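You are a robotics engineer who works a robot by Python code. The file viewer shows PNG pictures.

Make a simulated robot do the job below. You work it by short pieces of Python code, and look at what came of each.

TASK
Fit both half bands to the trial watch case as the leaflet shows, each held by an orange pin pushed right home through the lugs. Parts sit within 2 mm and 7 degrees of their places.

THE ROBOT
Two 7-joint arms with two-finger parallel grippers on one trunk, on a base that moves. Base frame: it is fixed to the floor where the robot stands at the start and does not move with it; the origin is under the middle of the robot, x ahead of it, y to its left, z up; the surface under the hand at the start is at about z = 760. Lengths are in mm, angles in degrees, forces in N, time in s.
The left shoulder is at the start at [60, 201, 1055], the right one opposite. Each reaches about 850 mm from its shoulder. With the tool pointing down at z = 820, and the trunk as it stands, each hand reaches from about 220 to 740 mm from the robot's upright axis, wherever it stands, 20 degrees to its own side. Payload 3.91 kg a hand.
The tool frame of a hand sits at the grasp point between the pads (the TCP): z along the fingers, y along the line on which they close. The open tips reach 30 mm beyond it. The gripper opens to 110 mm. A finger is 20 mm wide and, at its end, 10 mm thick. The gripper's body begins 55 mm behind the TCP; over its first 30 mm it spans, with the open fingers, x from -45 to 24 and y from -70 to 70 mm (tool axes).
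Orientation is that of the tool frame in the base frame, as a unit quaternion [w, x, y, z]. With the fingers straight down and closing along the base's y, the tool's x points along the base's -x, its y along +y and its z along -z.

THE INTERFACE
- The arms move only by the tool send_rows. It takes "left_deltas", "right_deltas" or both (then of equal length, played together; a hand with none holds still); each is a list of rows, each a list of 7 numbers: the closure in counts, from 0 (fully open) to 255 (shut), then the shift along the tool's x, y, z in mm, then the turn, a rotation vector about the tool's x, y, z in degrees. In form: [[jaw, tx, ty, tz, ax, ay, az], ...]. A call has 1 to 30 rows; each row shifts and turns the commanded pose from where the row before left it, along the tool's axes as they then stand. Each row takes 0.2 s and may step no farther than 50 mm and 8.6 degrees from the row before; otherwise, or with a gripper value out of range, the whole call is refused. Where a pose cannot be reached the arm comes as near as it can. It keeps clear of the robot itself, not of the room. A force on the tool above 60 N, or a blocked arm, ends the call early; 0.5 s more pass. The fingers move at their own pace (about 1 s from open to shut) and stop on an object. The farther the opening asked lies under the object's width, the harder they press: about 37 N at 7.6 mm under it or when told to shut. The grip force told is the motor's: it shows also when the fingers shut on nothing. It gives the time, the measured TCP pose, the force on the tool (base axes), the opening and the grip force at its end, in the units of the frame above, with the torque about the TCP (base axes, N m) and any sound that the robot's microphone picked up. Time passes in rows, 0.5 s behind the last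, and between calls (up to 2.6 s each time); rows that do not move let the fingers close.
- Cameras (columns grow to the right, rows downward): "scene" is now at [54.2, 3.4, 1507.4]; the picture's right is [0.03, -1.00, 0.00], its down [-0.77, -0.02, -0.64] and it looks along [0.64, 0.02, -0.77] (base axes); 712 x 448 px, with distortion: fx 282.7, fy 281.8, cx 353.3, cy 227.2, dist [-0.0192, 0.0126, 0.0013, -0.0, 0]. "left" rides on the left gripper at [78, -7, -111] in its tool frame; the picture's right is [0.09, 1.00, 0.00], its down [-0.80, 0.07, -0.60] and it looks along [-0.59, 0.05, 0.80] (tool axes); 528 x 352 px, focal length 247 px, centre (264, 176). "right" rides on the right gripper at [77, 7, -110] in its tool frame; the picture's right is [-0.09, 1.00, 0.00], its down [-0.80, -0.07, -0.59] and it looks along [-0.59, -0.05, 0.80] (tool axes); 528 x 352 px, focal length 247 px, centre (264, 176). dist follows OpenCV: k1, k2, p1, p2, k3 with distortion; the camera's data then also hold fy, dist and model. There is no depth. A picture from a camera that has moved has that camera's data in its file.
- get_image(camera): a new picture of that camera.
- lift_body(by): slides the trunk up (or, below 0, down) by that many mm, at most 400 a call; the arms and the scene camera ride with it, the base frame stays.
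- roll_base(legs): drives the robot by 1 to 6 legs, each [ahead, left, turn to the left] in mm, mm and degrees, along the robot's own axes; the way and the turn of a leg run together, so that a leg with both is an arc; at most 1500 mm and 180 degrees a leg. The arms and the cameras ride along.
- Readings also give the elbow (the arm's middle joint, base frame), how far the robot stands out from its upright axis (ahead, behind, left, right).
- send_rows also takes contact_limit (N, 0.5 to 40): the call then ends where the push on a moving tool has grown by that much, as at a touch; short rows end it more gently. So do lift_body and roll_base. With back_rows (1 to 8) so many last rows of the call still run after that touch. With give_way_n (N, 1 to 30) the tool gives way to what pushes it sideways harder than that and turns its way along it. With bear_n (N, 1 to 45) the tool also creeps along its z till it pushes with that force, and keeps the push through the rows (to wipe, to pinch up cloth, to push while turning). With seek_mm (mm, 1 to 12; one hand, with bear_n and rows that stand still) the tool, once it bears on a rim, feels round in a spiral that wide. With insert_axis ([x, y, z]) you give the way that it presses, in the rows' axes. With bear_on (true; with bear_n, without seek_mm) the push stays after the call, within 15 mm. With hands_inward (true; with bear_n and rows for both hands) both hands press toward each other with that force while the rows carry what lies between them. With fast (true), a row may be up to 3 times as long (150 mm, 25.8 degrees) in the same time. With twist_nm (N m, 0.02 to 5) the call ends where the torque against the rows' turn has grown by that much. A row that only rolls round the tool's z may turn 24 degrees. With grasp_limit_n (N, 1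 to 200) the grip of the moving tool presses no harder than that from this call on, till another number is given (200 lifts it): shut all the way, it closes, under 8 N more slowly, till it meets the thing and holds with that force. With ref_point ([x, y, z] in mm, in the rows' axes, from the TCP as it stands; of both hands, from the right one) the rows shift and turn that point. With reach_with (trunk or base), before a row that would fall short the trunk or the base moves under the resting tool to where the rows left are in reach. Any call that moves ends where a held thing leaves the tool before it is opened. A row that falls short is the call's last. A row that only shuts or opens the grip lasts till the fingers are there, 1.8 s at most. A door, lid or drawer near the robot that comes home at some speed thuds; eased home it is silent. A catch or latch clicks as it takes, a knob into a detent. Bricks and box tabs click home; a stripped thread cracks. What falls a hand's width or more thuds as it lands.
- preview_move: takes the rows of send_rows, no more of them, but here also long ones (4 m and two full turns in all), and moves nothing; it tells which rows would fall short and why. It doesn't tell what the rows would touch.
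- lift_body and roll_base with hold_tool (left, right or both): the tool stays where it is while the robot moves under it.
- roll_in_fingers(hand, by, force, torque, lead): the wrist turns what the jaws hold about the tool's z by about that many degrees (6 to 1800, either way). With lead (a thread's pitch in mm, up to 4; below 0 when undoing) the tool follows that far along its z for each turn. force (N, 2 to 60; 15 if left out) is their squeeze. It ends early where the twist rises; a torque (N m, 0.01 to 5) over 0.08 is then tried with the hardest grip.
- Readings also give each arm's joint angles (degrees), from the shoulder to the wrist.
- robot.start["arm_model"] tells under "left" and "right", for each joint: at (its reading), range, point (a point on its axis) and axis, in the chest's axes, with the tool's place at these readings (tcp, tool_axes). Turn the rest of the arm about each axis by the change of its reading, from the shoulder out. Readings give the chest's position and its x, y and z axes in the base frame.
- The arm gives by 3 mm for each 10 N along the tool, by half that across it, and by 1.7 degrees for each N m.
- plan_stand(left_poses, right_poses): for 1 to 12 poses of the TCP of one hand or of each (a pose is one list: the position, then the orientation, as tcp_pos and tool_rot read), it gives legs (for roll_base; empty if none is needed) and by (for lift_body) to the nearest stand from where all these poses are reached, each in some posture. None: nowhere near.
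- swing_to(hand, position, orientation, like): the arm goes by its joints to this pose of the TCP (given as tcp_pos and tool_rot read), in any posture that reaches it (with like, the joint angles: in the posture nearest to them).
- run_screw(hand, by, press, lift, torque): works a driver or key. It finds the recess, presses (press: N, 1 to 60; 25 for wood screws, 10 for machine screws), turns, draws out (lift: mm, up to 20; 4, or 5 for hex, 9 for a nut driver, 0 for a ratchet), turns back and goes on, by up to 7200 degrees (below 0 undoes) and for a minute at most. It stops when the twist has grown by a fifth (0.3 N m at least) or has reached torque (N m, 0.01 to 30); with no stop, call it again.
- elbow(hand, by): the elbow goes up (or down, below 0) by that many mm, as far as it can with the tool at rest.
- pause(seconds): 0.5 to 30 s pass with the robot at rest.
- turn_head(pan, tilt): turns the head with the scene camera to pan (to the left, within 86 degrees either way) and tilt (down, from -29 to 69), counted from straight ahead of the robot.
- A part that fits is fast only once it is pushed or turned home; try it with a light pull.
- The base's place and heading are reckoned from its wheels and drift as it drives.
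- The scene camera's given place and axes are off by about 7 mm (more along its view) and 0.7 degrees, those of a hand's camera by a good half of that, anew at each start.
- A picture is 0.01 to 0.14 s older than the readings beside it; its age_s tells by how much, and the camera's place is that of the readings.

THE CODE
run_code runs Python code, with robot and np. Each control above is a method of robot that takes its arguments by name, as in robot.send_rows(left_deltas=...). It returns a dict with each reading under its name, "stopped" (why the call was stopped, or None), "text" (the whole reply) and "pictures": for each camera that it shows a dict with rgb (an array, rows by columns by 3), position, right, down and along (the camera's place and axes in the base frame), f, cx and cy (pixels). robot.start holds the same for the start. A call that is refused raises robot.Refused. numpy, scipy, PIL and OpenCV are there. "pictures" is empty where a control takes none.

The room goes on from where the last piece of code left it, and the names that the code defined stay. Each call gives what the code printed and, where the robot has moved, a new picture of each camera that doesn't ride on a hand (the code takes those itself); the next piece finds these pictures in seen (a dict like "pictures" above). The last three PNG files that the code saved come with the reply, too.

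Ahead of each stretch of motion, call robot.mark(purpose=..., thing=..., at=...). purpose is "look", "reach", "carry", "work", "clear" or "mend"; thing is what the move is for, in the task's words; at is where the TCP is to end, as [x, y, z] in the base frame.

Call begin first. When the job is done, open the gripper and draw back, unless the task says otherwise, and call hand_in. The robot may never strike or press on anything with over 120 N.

Request:
begin()

```text
The code runs in /workdir/runs/start0.
time_s: 0.0
left_tcp_pos: [396.5, 313.7, 1013.7]
left_tool_rot: [-0.001, 0.001, 1.0, 0.0]
left_contact_force: [-0.1, 0.6, 0.3]
left_torque: [0.04, 0.01, 0.01]
left_opening: 109.8
left_gripper_force: 0.1
left_joint angles: [1.4, 10.2, -7.8, 106.6, -21.0, 61.7, 0.8]
left_elbow: [120.4, 319.1, 1367.2]
right_tcp_pos: [370.7, -67.0, 1021.5]
right_tool_rot: [0.001, 0.0, 1.0, 0.0]
right_contact_force: [-0.2, 0.1, -0.6]
right_torque: [-0.02, 0.01, 0.01]
right_opening: 109.9
right_gripper_force: 0.0
right_joint angles: [-31.8, 20.9, -1.3, 109.0, -19.1, 61.8, 41.3]
right_elbow: [164.0, -251.9, 1375.0]
trunk travel left (down, up): [-499.0, 91.0]
robot x, y, heading: [-0.6, -2.1, 0.1]
stands out: [441.0, 287.0, 384.0, 318.0]
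chest position: [2.0, -0.0, 1054.9]
chest axes: [[1.0, 0.0, -0.0014], [0.0, 1.0, -0.0005], [0.0014, 0.0005, 1.0]]
head pan, tilt: [1.8, 50.1]
at 0 s; pictures: scene
```

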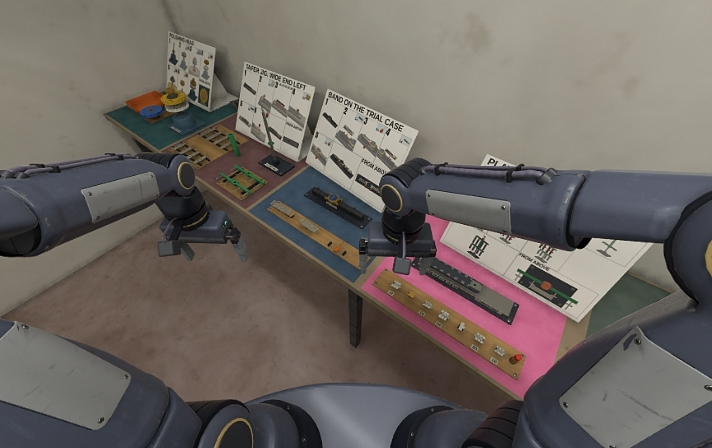

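```python
from PIL import Image
import cv2, json
def save(p, name, crop=None, s=1):
    im = Image.fromarray(p['rgb'])
    if crop: im = im.crop(crop)
    if s!=1: im = im.resize((int(im.width*s), int(im.height*s)), Image.LANCZOS)
    im.save(name)
print(robot.start.keys())
print(robot.start['text'])
for c in ['scene','left','right']:
    r = robot.get_image(camera=c)
    print(r.keys())
    p = r['pictures'][c]
    print({k:v for k,v in p.items() if k!='rgb'})
    globals()['p_'+c]=p
save(p_scene,'a.png',(230,70,450,300),5)
save(p_left,'b.png',None,2)
save(p_right,'c.png',None,2)
print(robot.start['arm_model'])
```

```text
dict_keys(['stopped', 'text', 'time_s', 'left_tcp_pos', 'left_tool_rot', 'left_contact_force', 'left_torque', 'left_opening', 'left_gripper_force', 'left_joint angles', 'left_elbow', 'right_tcp_pos', 'right_tool_rot', 'right_contact_force', 'right_torque', 'right_opening', 'right_gripper_force', 'right_joint angles', 'right_elbow', 'trunk travel left (down, up)', 'robot x, y, heading', 'stands out', 'chest position', 'chest axes', 'head pan, tilt', 'pictures', 'arm_model'])
time_s: 0.0
left_tcp_pos: [396.5, 313.7, 1013.7]
left_tool_rot: [-0.001, 0.001, 1.0, 0.0]
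left_contact_force: [-0.1, 0.6, 0.3]
left_torque: [0.04, 0.01, 0.01]
left_opening: 109.8
left_gripper_force: 0.1
left_joint angles: [1.4, 10.2, -7.8, 106.6, -21.0, 61.7, 0.8]
left_elbow: [120.4, 319.1, 1367.2]
right_tcp_pos: [370.7, -67.0, 1021.5]
right_tool_rot: [0.001, 0.0, 1.0, 0.0]
right_contact_force: [-0.2, 0.1, -0.6]
right_torque: [-0.02, 0.01, 0.01]
right_opening: 109.9
right_gripper_force: 0.0
right_joint angles: [-31.8, 20.9, -1.3, 109.0, -19.1, 61.8, 41.3]
right_elbow: [164.0, -251.9, 1375.0]
trunk travel left (down, up): [-499.0, 91.0]
robot x, y, heading: [-0.6, -2.1, 0.1]
stands out: [441.0, 287.0, 384.0, 318.0]
chest position: [2.0, -0.0, 1054.9]
chest axes: [[1.0, 0.0, -0.0014], [0.0, 1.0, -0.0005], [0.0014, 0.0005, 1.0]]
head pan, tilt: [1.8, 50.1]
dict_keys(['stopped', 'text', 'taken', 'pictures'])
{'position': array([  54.2,    3.4, 1507.4]), 'right': array([ 3.180e-02, -9.995e-01,  5.000e-04]), 'down': array([-0.7678, -0.0247, -0.6402]), 'along': array([ 0.6398,  0.02  , -0.7682]), 'f': 282.7, 'cx': 353.3, 'cy': 227.2, 'fy': 281.8, 'dist': array([-0.0192,  0.0126,  0.0013, -0.    ,  0.    ]), 'model': 'radial', 'age_s': 0.049}
dict_keys(['stopped', 'text', 'taken', 'pictures'])
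{'position': array([ 319.2,  306.2, 1123.7]), 'right': array([-0.0883,  0.9961, -0.0021]), 'down': array([0.8009, 0.0722, 0.5944]), 'along': array([ 0.5922,  0.0508, -0.8042]), 'f': 247.0, 'cx': 264.0, 'cy': 176.0, 'age_s': 0.036}
dict_keys(['stopped', 'text', 'taken', 'pictures'])
{'position': array([ 293.5,  -59.7, 1131.7]), 'right': array([0.086 , 0.9963, 0.0014]), 'down': array([ 0.8007, -0.07  ,  0.595 ]), 'along': array([ 0.5929, -0.0501, -0.8037]), 'f': 247.0, 'cx': 264.0, 'cy': 176.0, 'age_s': 0.024}
{'left': {'at': [1.37, 10.22, -7.81, 106.57, -21.02, 61.69, 0.77], 'range': [[-129.0, 129.0], [-84.0, 118.0], [-147.0, 147.0], [2.0, 152.0], [-164.0, 164.0], [-115.0, 115.0], [-172.0, 172.0]], 'point': [[58.7, 145.8, -150.8], [58.5, 200.9, 0.4], [76.3, 235.4, 94.0], [118.0, 316.1, 312.5], [206.0, 315.0, 265.3], [392.9, 312.5, 165.1], [393.1, 312.5, 95.1]], 'axis': [[-0.0014, 0.3424, 0.9396], [-0.0235, 0.9393, -0.3424], [-0.1761, -0.341, -0.9234], [-0.157, 0.9358, -0.3156], [-0.8812, 0.0116, 0.4726], [0.0135, 0.9999, 0.0006], [-0.0019, -0.0005, 1.0]], 'slides': [False, False, False, False, False, False, False], 'tcp': [393.3, 312.6, -39.9], 'tool_axes': [[-1.0, 0.0, -0.0019], [0.0, 1.0, 0.0005], [0.0019, 0.0005, -1.0]]}, 'right': {'at': [-31.79, 20.94, -1.27, 108.99, -19.06, 61.84, 41.35], 'range': [[-129.0, 129.0], [-84.0, 118.0], [-147.0, 147.0], [2.0, 152.0], [-164.0, 164.0], [-115.0, 115.0], [-172.0, 172.0]], 'point': [[58.7, -146.7, -151.0], [58.5, -202.0, 0.2], [89.2, -216.5, 95.7], [160.7, -250.6, 318.7], [226.9, -192.4, 271.8], [367.7, -68.7, 172.3], [367.9, -68.6, 102.3]], 'axis': [[0.0014, 0.3434, -0.9392], [-0.5272, 0.7983, 0.2911], [0.3025, -0.1438, 0.9423], [-0.5095, 0.8111, 0.2874], [0.6633, 0.583, -0.4693], [-0.6606, 0.7507, -0.0011], [0.0029, 0.0011, -1.0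]], 'slides': [False, False, False, False, False, False, False], 'tcp': [368.3, -68.5, -32.7], 'tool_axes': [[-1.0, 0.0, -0.0029], [0.0, 1.0, 0.0011], [0.0029, 0.0011, -1.0]]}}
at 0 s; pictures: a.png, b.png, c.png
```

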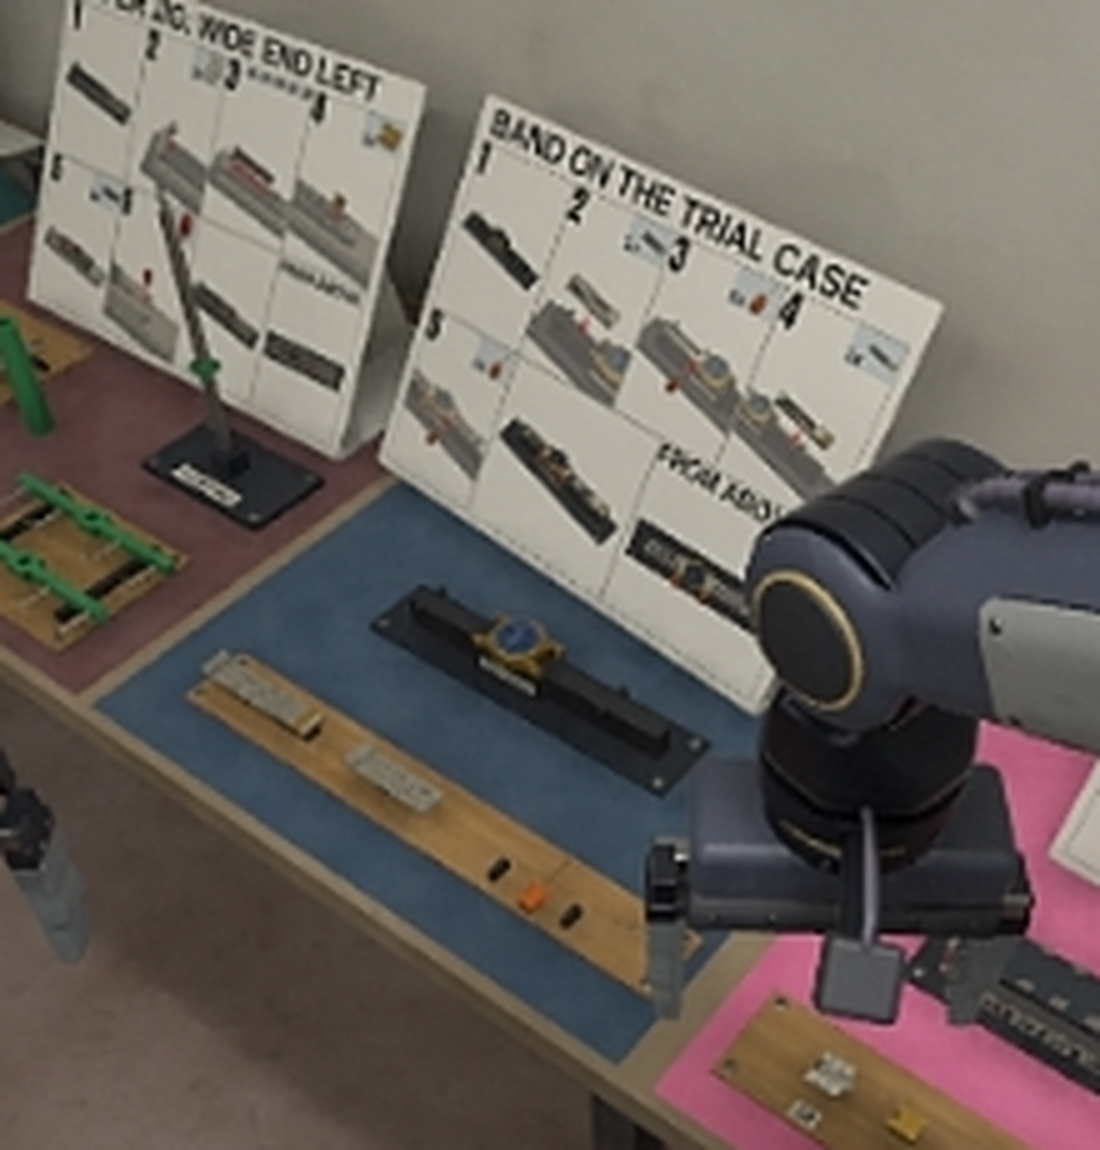

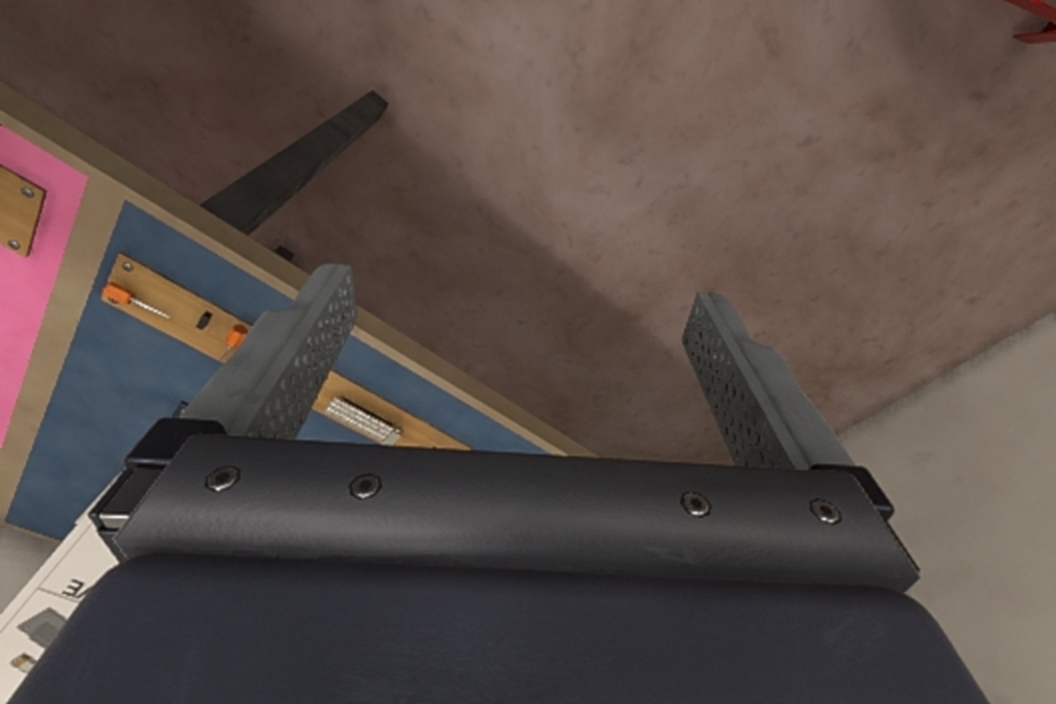

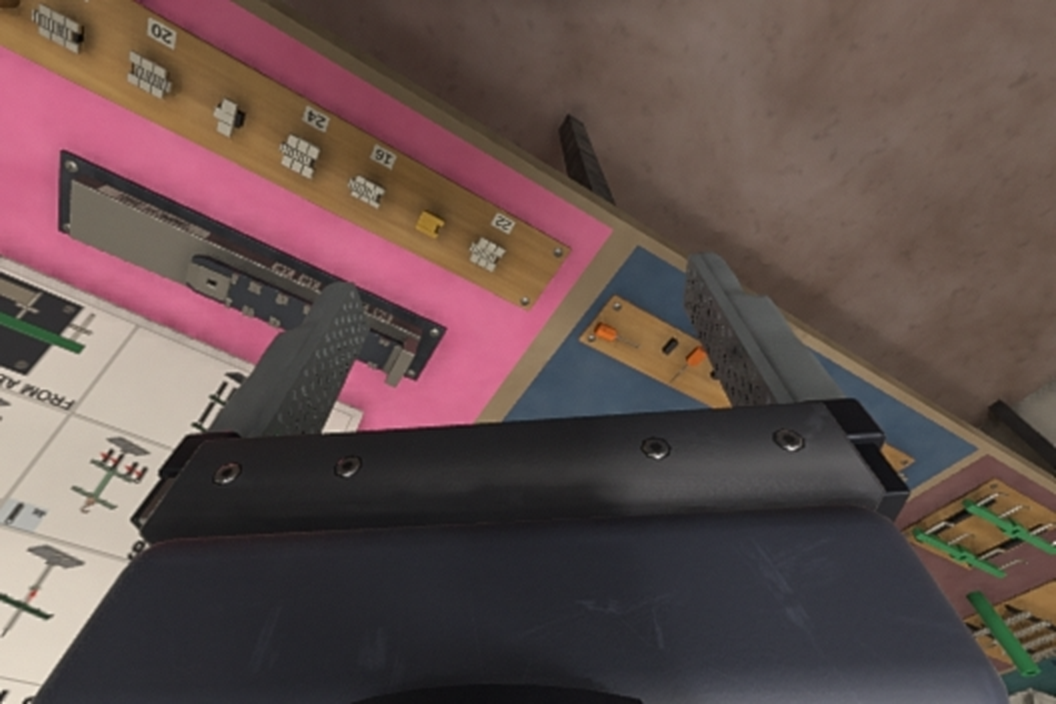

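```python
from scipy.spatial.transform import Rotation as Rot
def ray(p,u,v):
    if 'dist' in p:
        K=np.array([[p['f'],0,p['cx']],[0,p['fy'],p['cy']],[0,0,1]])
        x,y=cv2.undistortPoints(np.array([[[u,v]]],float),K,np.array(p['dist'],float))[0,0]
    else:
        x=(u-p['cx'])/p['f']; y=(v-p['cy'])/p['f']
    d=np.array(p['right'])*x+np.array(p['down'])*y+np.array(p['along'])
    return np.array(p['position'],float), d/np.linalg.norm(d)
def onz(p,u,v,z):
    o,d=ray(p,u,v); return o+d*(z-o[2])/d[2]
def proj(p,X):
    X=np.atleast_2d(np.array(X,float))-np.array(p['position'])
    c=np.stack([X@np.array(p['right']),X@np.array(p['down']),X@np.array(p['along'])],1)
    if 'dist' in p:
        K=np.array([[p['f'],0,p['cx']],[0,p['fy'],p['cy']],[0,0,1]])
        return cv2.projectPoints(c,np.zeros(3),np.zeros(3),K,np.array(p['dist'],float))[0][:,0]
    return np.stack([c[:,0]/c[:,2]*p['f']+p['cx'],c[:,1]/c[:,2]*p['f']+p['cy']],1)
def tri(obs):
    A=np.zeros((3,3));b=np.zeros(3)
    rs=[ray(*o) for o in obs]
    for o,d in rs:
        M=np.eye(3)-np.outer(d,d);A+=M;b+=M@o
    X=np.linalg.solve(A,b)
    return X,[round(float(np.linalg.norm(np.cross(X-o,d))),2) for o,d in rs]
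np.set_printoptions(precision=2,suppress=True,linewidth=150)
def c5(x,y): return 230+x/5-.5,70+y/5-.5
for n,(x,y) in dict(matFL=(95,708),matFR=(620,1062),matBL=(400,482),case=(515,635),baseFL=(372,627),baseFR=(662,797),baseBR=(712,742),trayFL=(185,697),trayFR=(650,998),band1=(265,690),band2=(395,778),pin1=(533,897),leafBL=(380,462),leafBR=(757,714)).items():
    print(n,onz(p_scene,*c5(x,y),760))
print(tri([(p_scene,*c5(620,1062)),(p_left,124/2,201/2),(p_right,638/2,246/2)]))
print(tri([(p_scene,*c5(533,897)),(p_left,236/2,336/2),(p_right,697/2,355/2)]))
print(tri([(p_scene,*c5(95,708)),(p_right,977/2,450/2)]))
save(p_scene,'a.png',None,2)
```

```text
matFL [740.82 404.8  760.  ]
matFR [465.22  15.54 760.  ]
matBL [1007.95  218.02  760.  ]
case [825.93 106.43 760.  ]
baseFL [831.28 216.06 760.  ]
baseFR [670.03  -6.82 760.  ]
baseBR [721.77 -41.58 760.  ]
trayFL [753.73 341.91 760.  ]
trayFR [509.86  -1.44 760.  ]
band1 [762.54 284.82 760.  ]
band2 [681.21 178.29 760.  ]
pin1 [583.31  75.54 760.  ]
leafBL [1034.71  238.75  760.  ]
leafBR [749.95 -74.27 760.  ]
(array([471.14,  15.33, 756.93]), [3.72, 4.12, 0.43])
(array([581.69,  73.96, 767.15]), [2.99, 4.57, 1.97])
(array([754.92, 411.04, 748.19]), [2.55, 2.55])
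at 0 s; pictures: a.png
```

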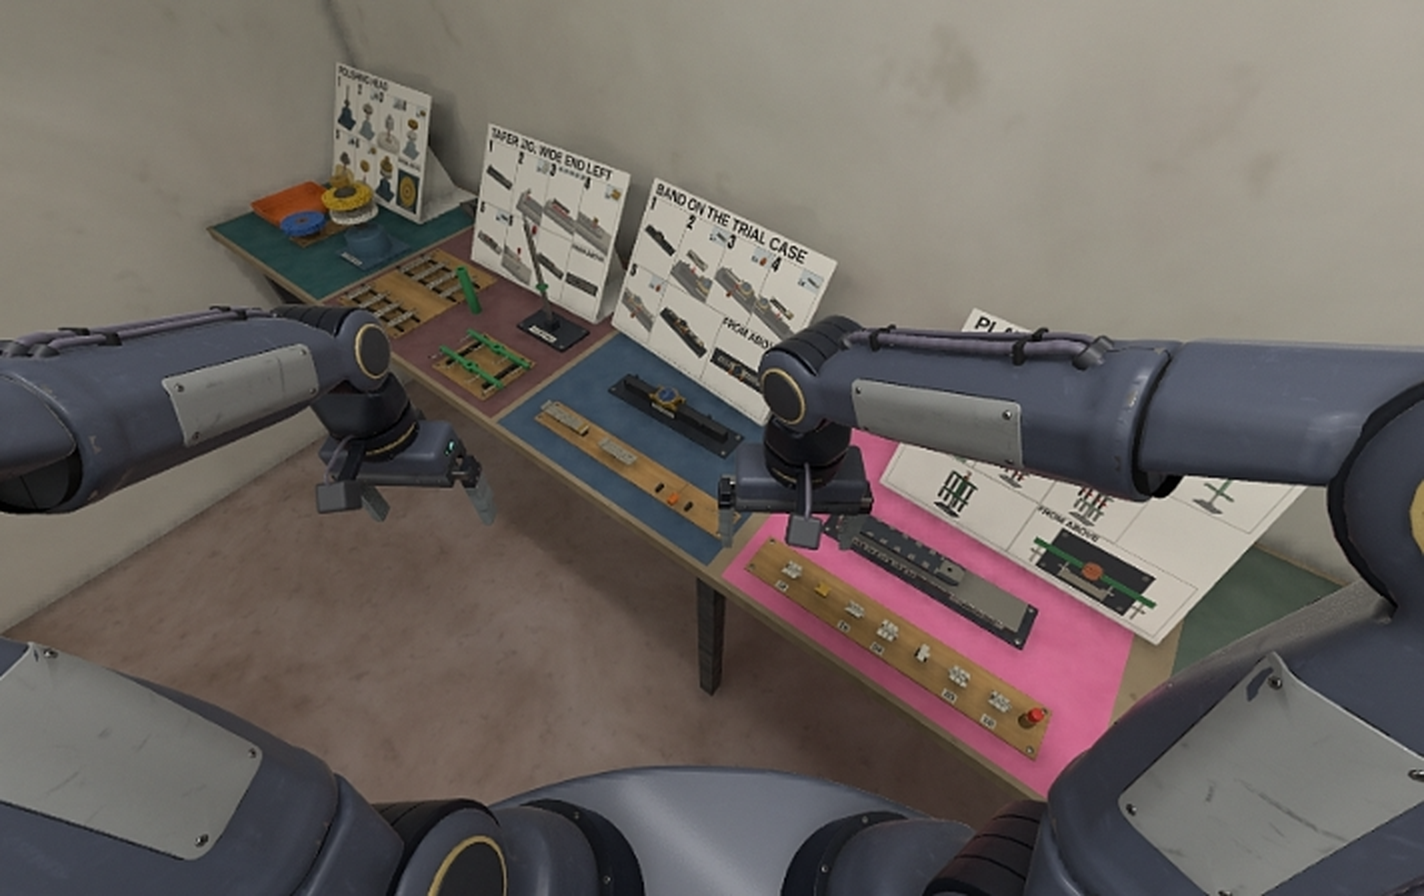

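```python
print(onz(p_left,510,19,0),onz(p_left,510,19,200), onz(p_scene,355,346,0), onz(p_left,189,50,0))
for u,v in [(0,315),(150,225)]: print('wall',onz(p_scene,u,v,0))
for u,v in [(250,215),(360,292),(500,398),(150,153)]: print('edge',onz(p_scene,u,v,757))
print(onz(p_scene,355,384,300),onz(p_scene,355,384,1100))
```

```text
[ 314.63 1252.31    0.  ] [ 315.44 1083.92  200.  ] [512.69   8.55   0.  ] [532.87  13.3    0.  ]
wall [ 621.13 1964.88    0.  ]
wall [1285.54 1472.66    0.  ]
edge [724.67 395.8  757.  ]
edge [434.54  -4.29 757.  ]
edge [ 176.77 -331.48  757.  ]
edge [1084.2   945.36  757.  ]
[281.3   3.6 300. ] [ 130.83    3.47 1100.  ]
at 0 s; pictures: none, as the robot has not moved
```

```python
th=np.radians(-35.5)
V=np.array([[np.sin(th)/th,-(1-np.cos(th))/th],[(1-np.cos(th))/th,np.sin(th)/th]])
al=np.linalg.solve(V,[335,420]);print(al)
robot.mark(purpose='reach',thing='half bands and trial watch case',at=[840,445,1014])
r=robot.roll_base(legs=[[float(al[0]),float(al[1]),-35.5]])
print(r['text'])
last=r
def pic(c):
    return robot.get_image(camera=c)['pictures'][c]
S1=pic('scene');L1=pic('left');R1=pic('right')
save(L1,'b.png',None,2);save(R1,'c.png',None,2)
```

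```text
[194.1  510.26]
time_s: 3.0
left_tcp_pos: [846.1, 443.9, 1013.4]
left_tool_rot: [-0.002, 0.312, 0.95, 0.0]
left_contact_force: [0.1, -0.1, 0.2]
left_torque: [0.0, 0.0, 0.01]
left_opening: 109.8
left_gripper_force: 0.1
left_joint angles: [1.3, 10.2, -7.8, 106.6, -21.0, 61.8, 0.9]
left_elbow: [624.4, 609.5, 1367.4]
right_tcp_pos: [600.5, 151.9, 1021.8]
right_tool_rot: [-0.001, 0.312, 0.95, -0.001]
right_contact_force: [0.2, 0.1, 0.6]
right_torque: [-0.01, 0.04, 0.01]
right_opening: 109.9
right_gripper_force: 0.0
right_joint angles: [-31.8, 20.8, -1.3, 109.1, -19.0, 61.9, 41.3]
right_elbow: [320.6, 130.2, 1373.7]
trunk travel left (down, up): [-499.0, 91.0]
robot x, y, heading: [339.7, 423.0, -36.4]
stands out: [442.0, 287.0, 384.0, 317.0]
chest position: [343.3, 425.7, 1054.3]
chest axes: [[0.8052, -0.593, -0.0022], [0.593, 0.8052, -0.0019], [0.0029, 0.0002, 1.0]]
head pan, tilt: [1.8, 50.1]
at 3 s; pictures: scene, b.png, c.png
```

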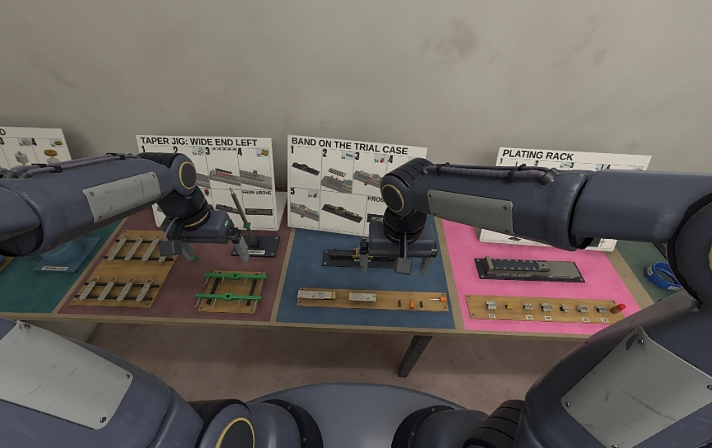

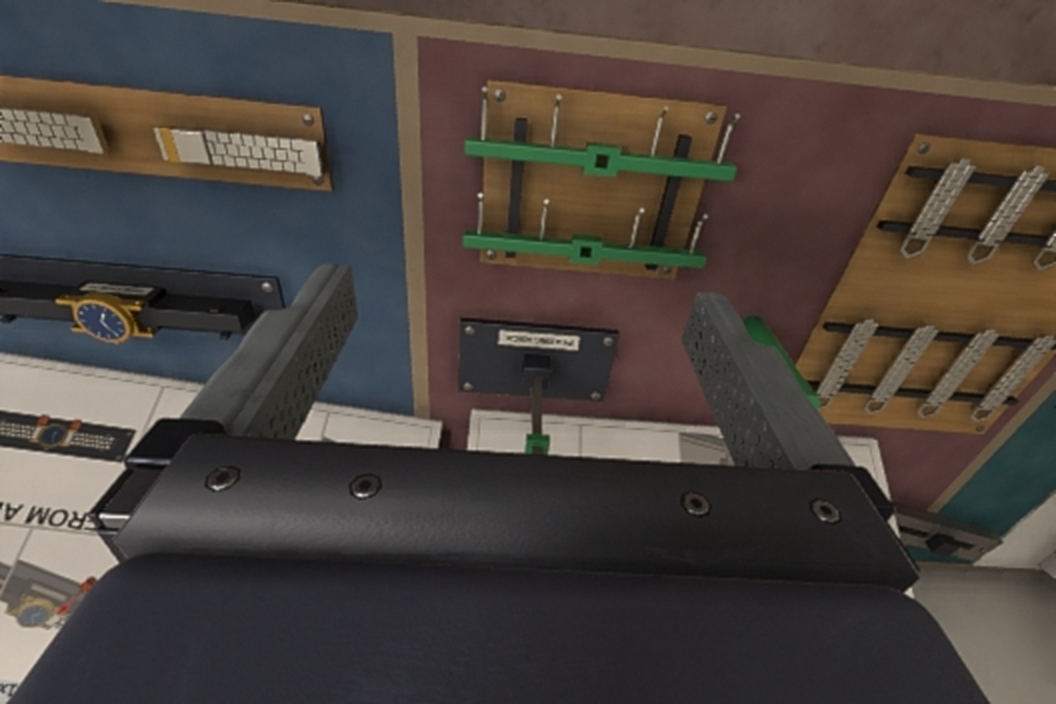

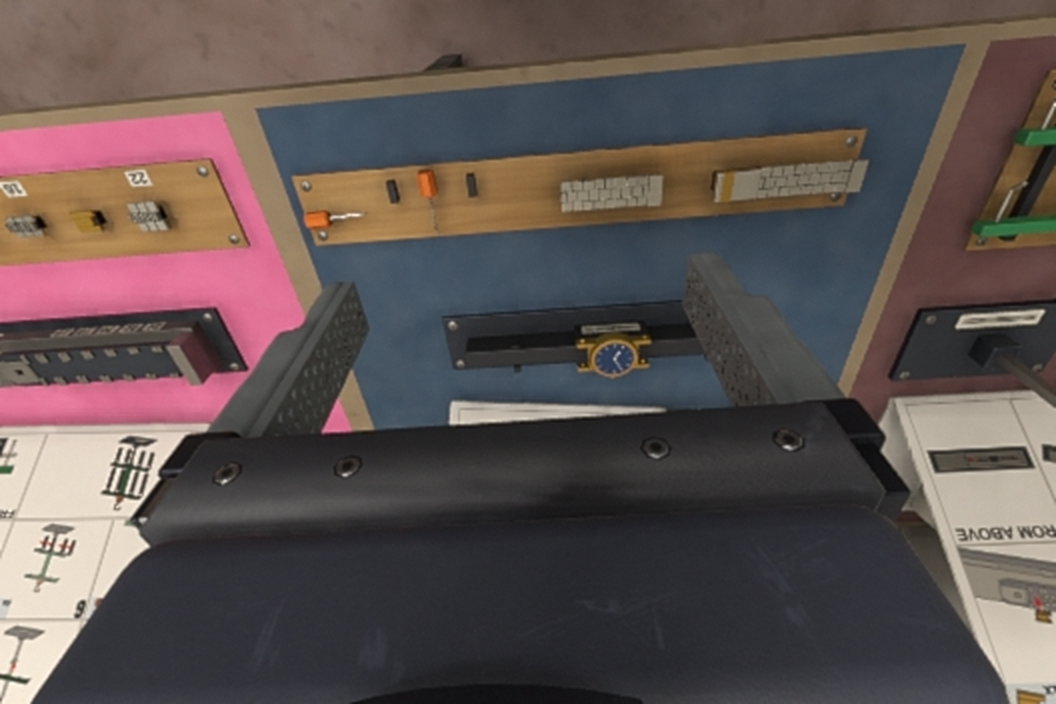

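```python
def pica(c,n=8):
    ps=[pic(c) for _ in range(n)]
    p=dict(ps[-1]); p['rgb']=np.clip(np.mean([q['rgb'].astype(float) for q in ps],0)+.5,0,255).astype(np.uint8)
    p['sd']=float(np.std([q['rgb'].astype(float) for q in ps],0).mean())
    return p
S1=pica('scene');L1=pica('left');R1=pica('right')
print(S1['sd'],L1['sd'],R1['sd'])
from PIL import ImageDraw
def zoom(p,name,crop,s=6,rot=False,pts=None,gamma=1.0,grid=True,lines=None):
    a=p['rgb']
    if gamma!=1: a=(255*(a/255.)**gamma).astype(np.uint8)
    im=Image.fromarray(a).crop(crop); im=im.resize((im.width*s,im.height*s),Image.BICUBIC)
    W,H=im.size
    if rot: im=im.rotate(180)
    d=ImageDraw.Draw(im)
    def T(u,v):
        x=(u+.5-crop[0])*s;y=(v+.5-crop[1])*s
        return (W-x,H-y) if rot else (x,y)
    if grid:
        st=10 if s>=5 else 20
        if s>=12: st=5
        for u in range(int(np.ceil(crop[0]/st)*st),crop[2],st):
            x,_=T(u,0); d.line([(x,0),(x,8)],fill=(0,255,0)); d.text((x+2,8),str(u),fill=(0,255,0))
        for v in range(int(np.ceil(crop[1]/st)*st),crop[3],st):
            _,y=T(0,v); d.line([(0,y),(8,y)],fill=(0,255,0)); d.text((10,y-4),str(v),fill=(0,255,0))
    if pts is not None:
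        for u,v in pts:
            x,y=T(u,v); d.ellipse([x-2,y-2,x+2,y+2],fill=(255,0,255))
    if lines is not None:
        for L in lines:
            d.line([T(u,v) for u,v in L],fill=(255,0,255))
    im.save(name)
zoom(S1,'a.png',(280,128,440,240),8)
zoom(L1,'b.png',(0,110,160,352),5,rot=True)
zoom(R1,'c.png',(130,50,450,210),4,rot=True)
```

```text
0.7090551908868499 3.959928364121547 2.130680974871862
at 3 s; pictures: a.png, b.png, c.png
```

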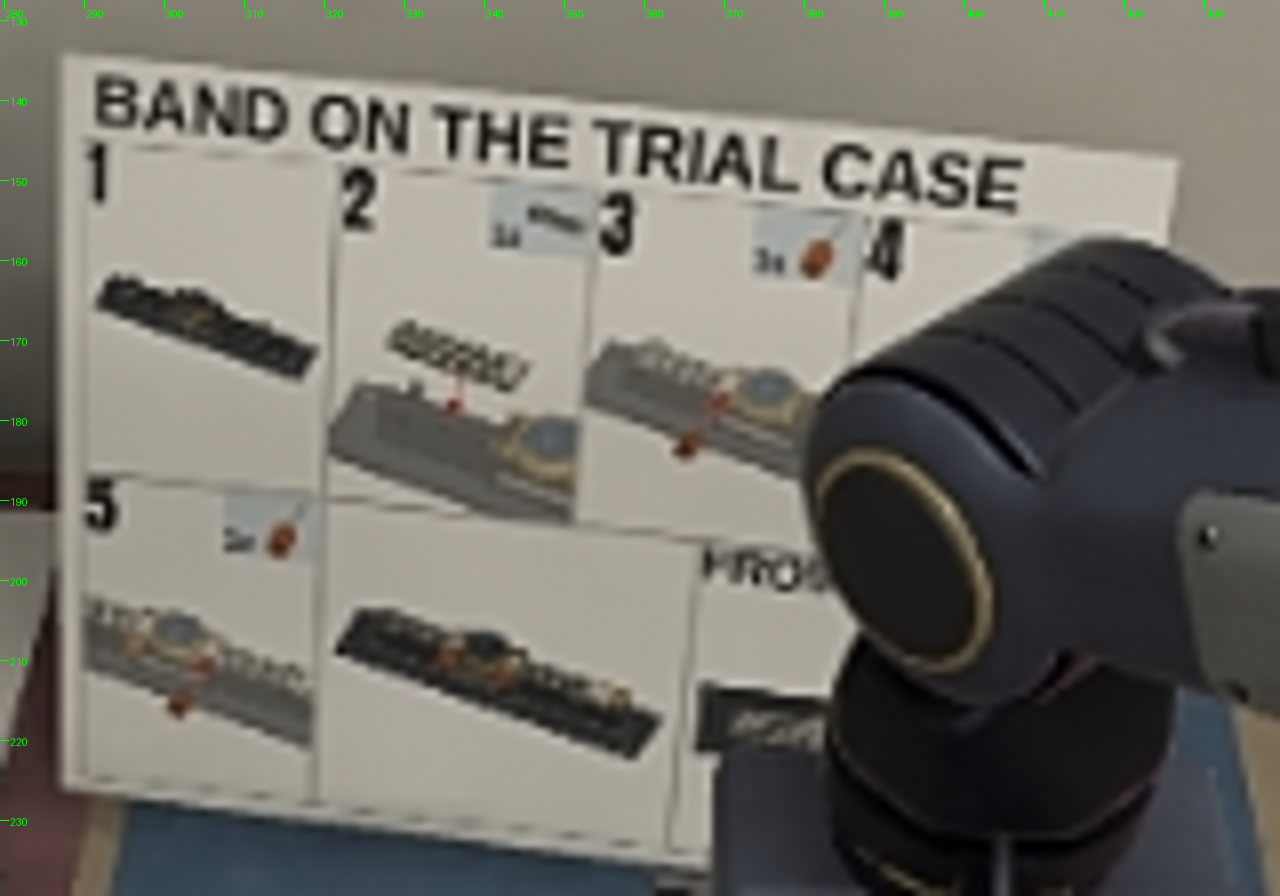

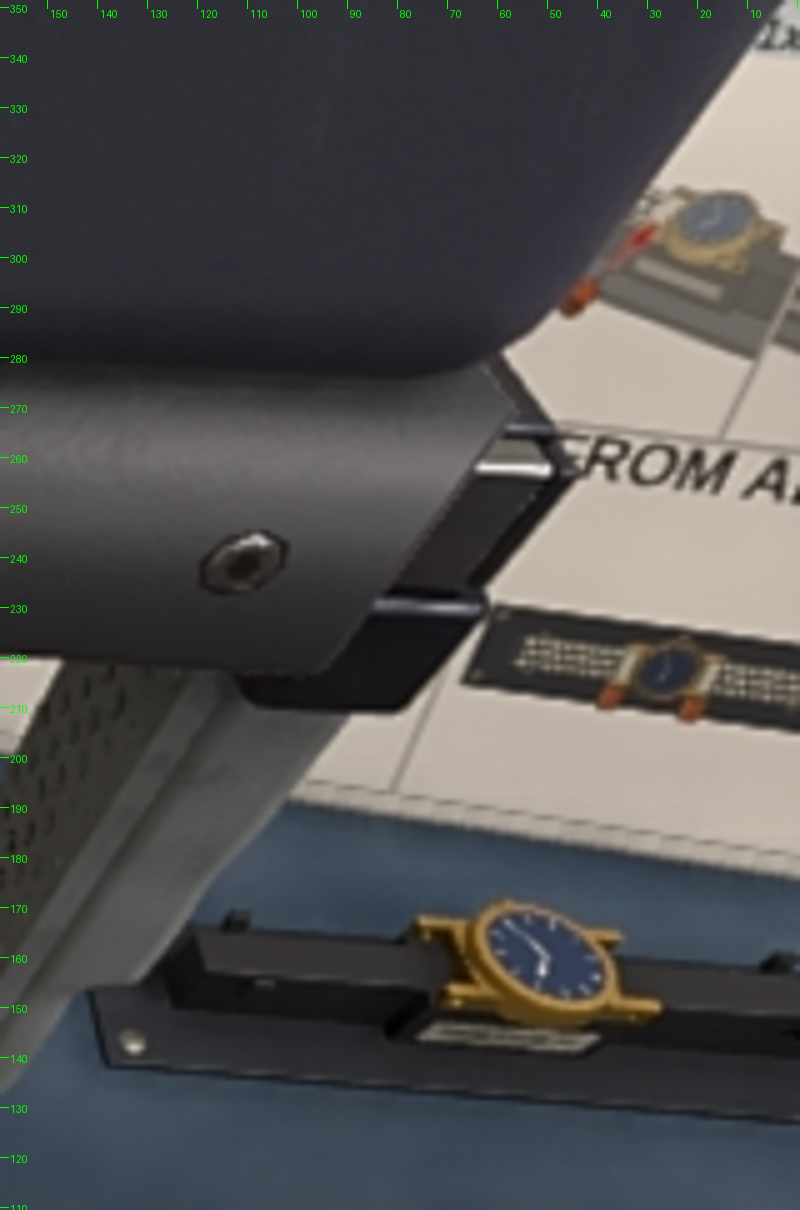

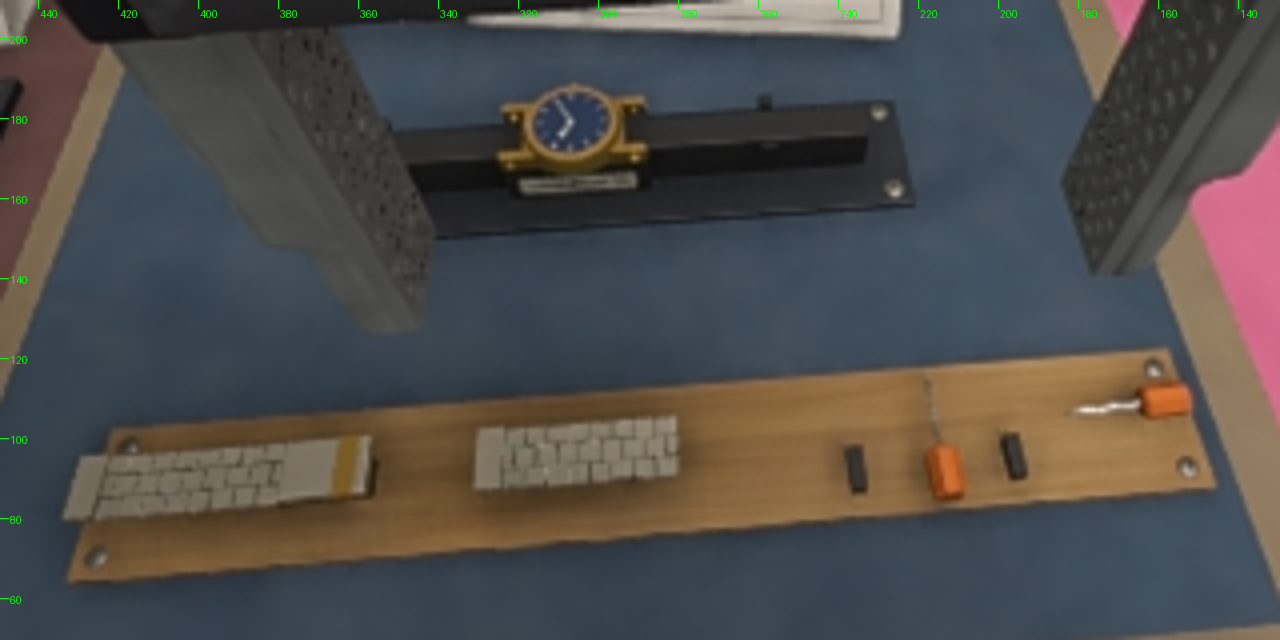

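```python
H0=np.radians(-36.0); O=np.array([339.7,423.0,0]); RW=Rot.from_euler('z',H0).as_matrix()
def toW(X): return (np.array(X,float)-O)@RW
def toB(X): return np.array(X,float)@RW.T+O
def pW(p):
    q=dict(p); q['position']=toW(p['position'])
    for k in ['right','down','along']: q[k]=np.array(p[k])@RW
    return q
S1w,L1w,R1w=pW(S1),pW(L1),pW(R1)
def ortho(p,name,xr,yr,z,s=3,gamma=1.0,step=10):
    xs=np.arange(xr[1],xr[0],-1/s); ys=np.arange(yr[1],yr[0],-1/s)
    X,Y=np.meshgrid(xs,ys,indexing='ij')
    uv=proj(p,np.stack([X.ravel(),Y.ravel(),np.full(X.size,z)],1)).reshape(X.shape+(2,)).astype(np.float32)
    a=p['rgb']
    if gamma!=1: a=(255*(a/255.)**gamma).astype(np.uint8)
    im=Image.fromarray(cv2.remap(a,uv[...,0],uv[...,1],cv2.INTER_CUBIC))
    d=ImageDraw.Draw(im)
    for x in np.arange(np.ceil(xr[0]/step)*step,xr[1],step):
        v=(xr[1]-x)*s; d.line([(0,v),(8,v)],fill=(0,255,0)); d.text((10,v-5),'%g'%x,fill=(0,255,0))
    for y in np.arange(np.ceil(yr[0]/step)*step,yr[1],step):
        u=(yr[1]-y)*s; d.line([(u,0),(u,8)],fill=(0,255,0)); d.text((u-6,9),'%g'%y,fill=(0,255,0))
    if name: im.save(name)
    return im
ortho(R1w,'a.png',(320,700),(-280,260),765,2.6,step=20)
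zoom(S1,'b.png',(270,230,470,335),7,gamma=.8)
zoom(R1,'c.png',(140,70,250,130),12,rot=True)
```

```text
at 3 s; pictures: a.png, b.png, c.png
```

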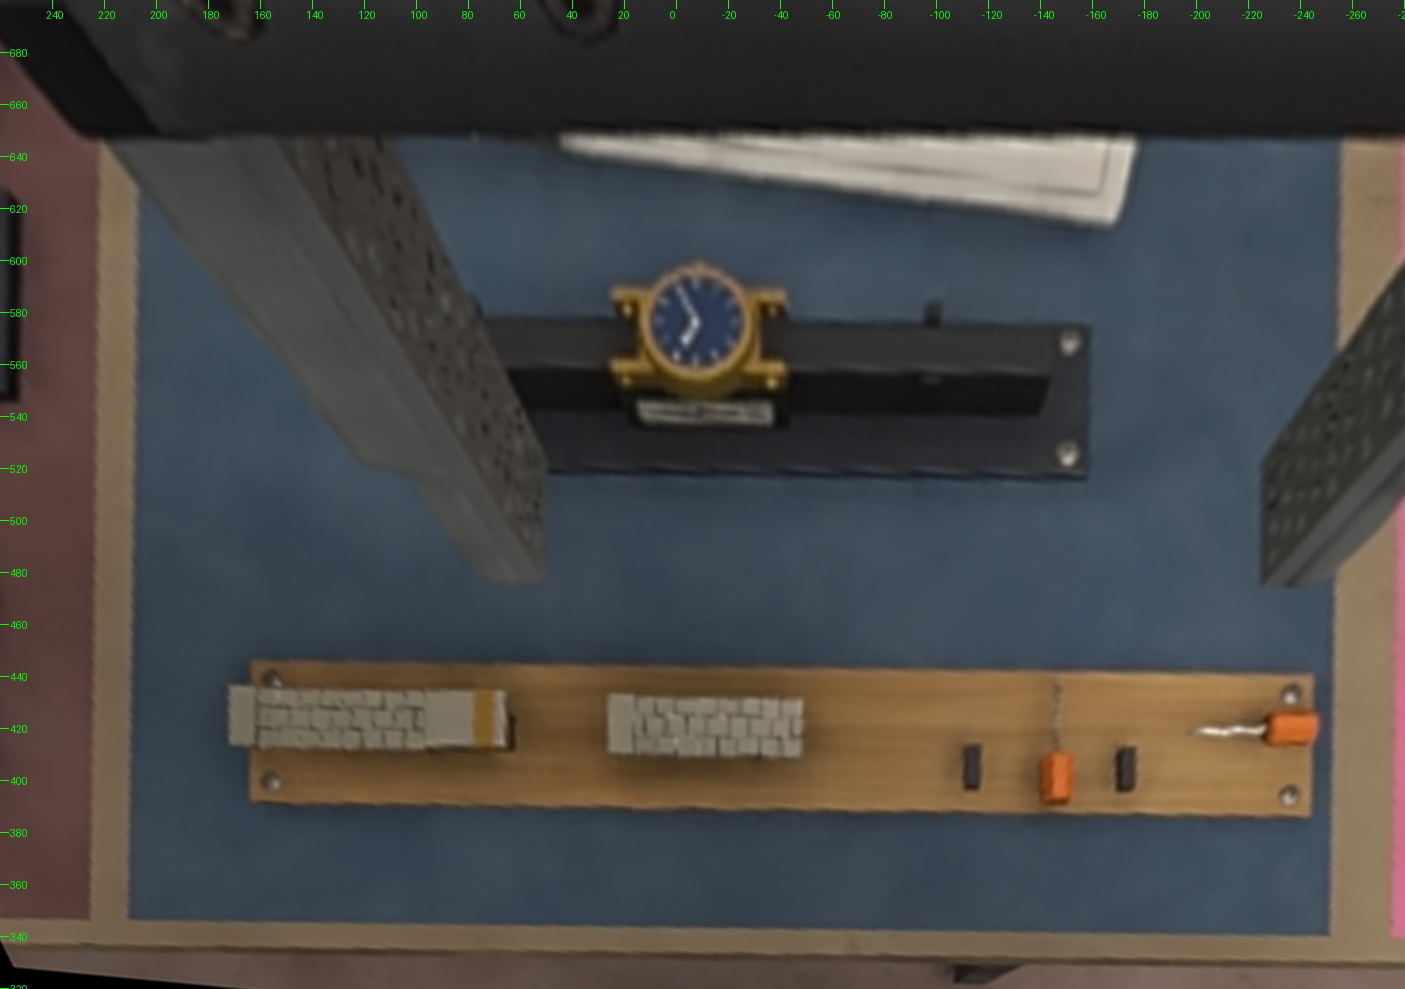

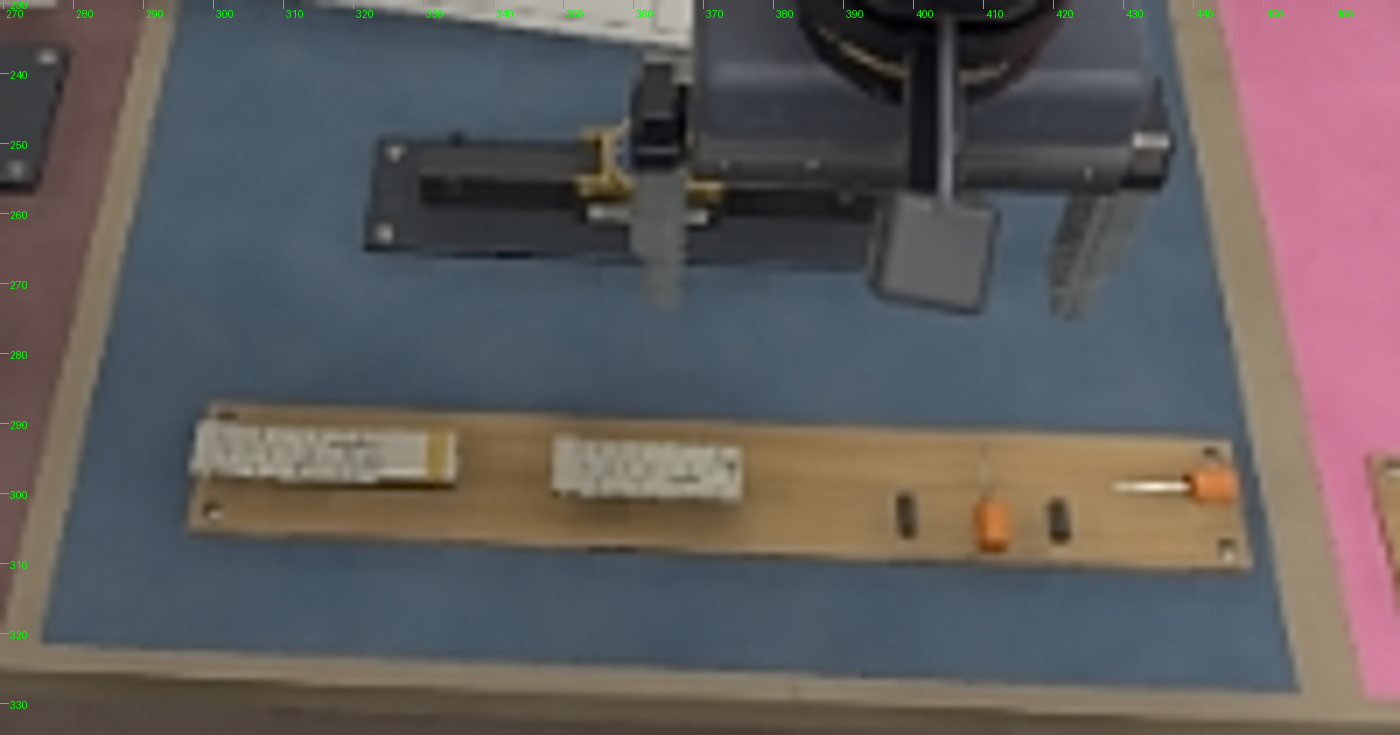

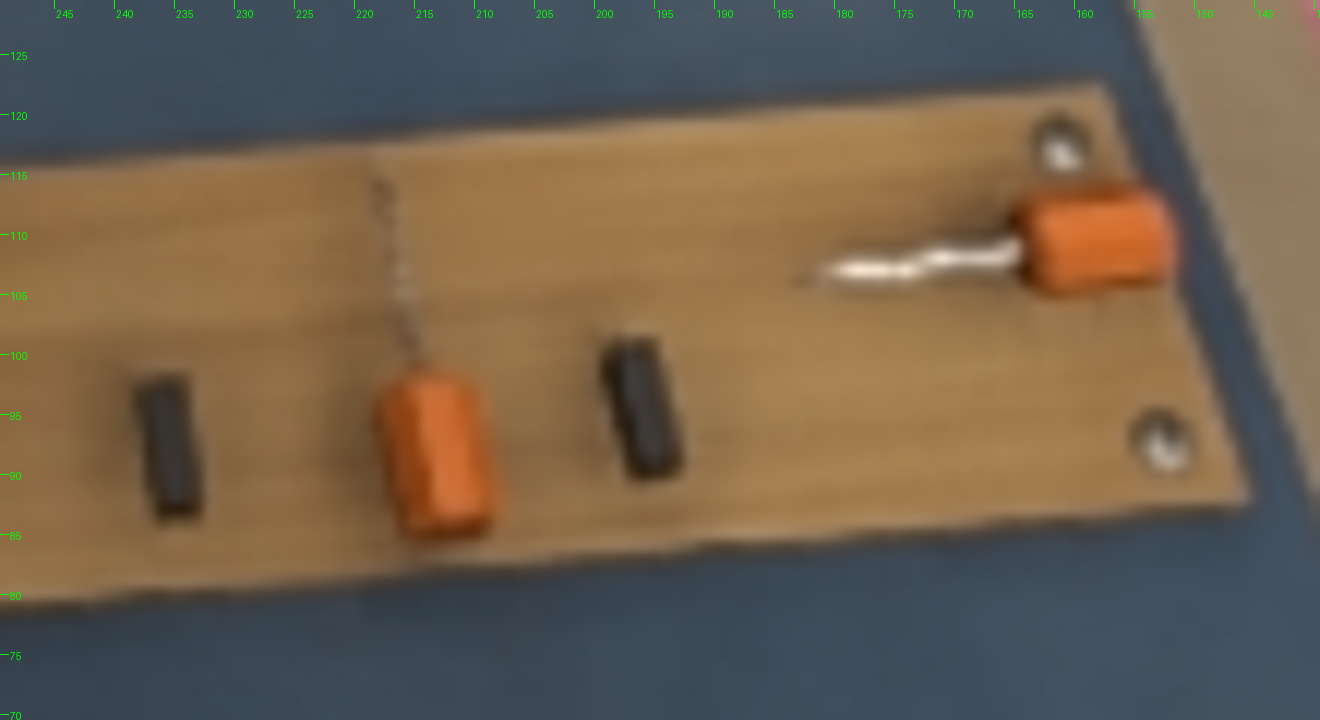

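```python
zoom(R1,'a.png',(270,145,345,195),16,rot=True,gamma=.7)
zoom(L1,'b.png',(0,25,180,105),7,rot=True,gamma=.8)
zoom(R1,'c.png',(270,60,445,115),8,rot=True,gamma=.8)
```

```text
at 3 s; pictures: a.png, b.png, c.png
```

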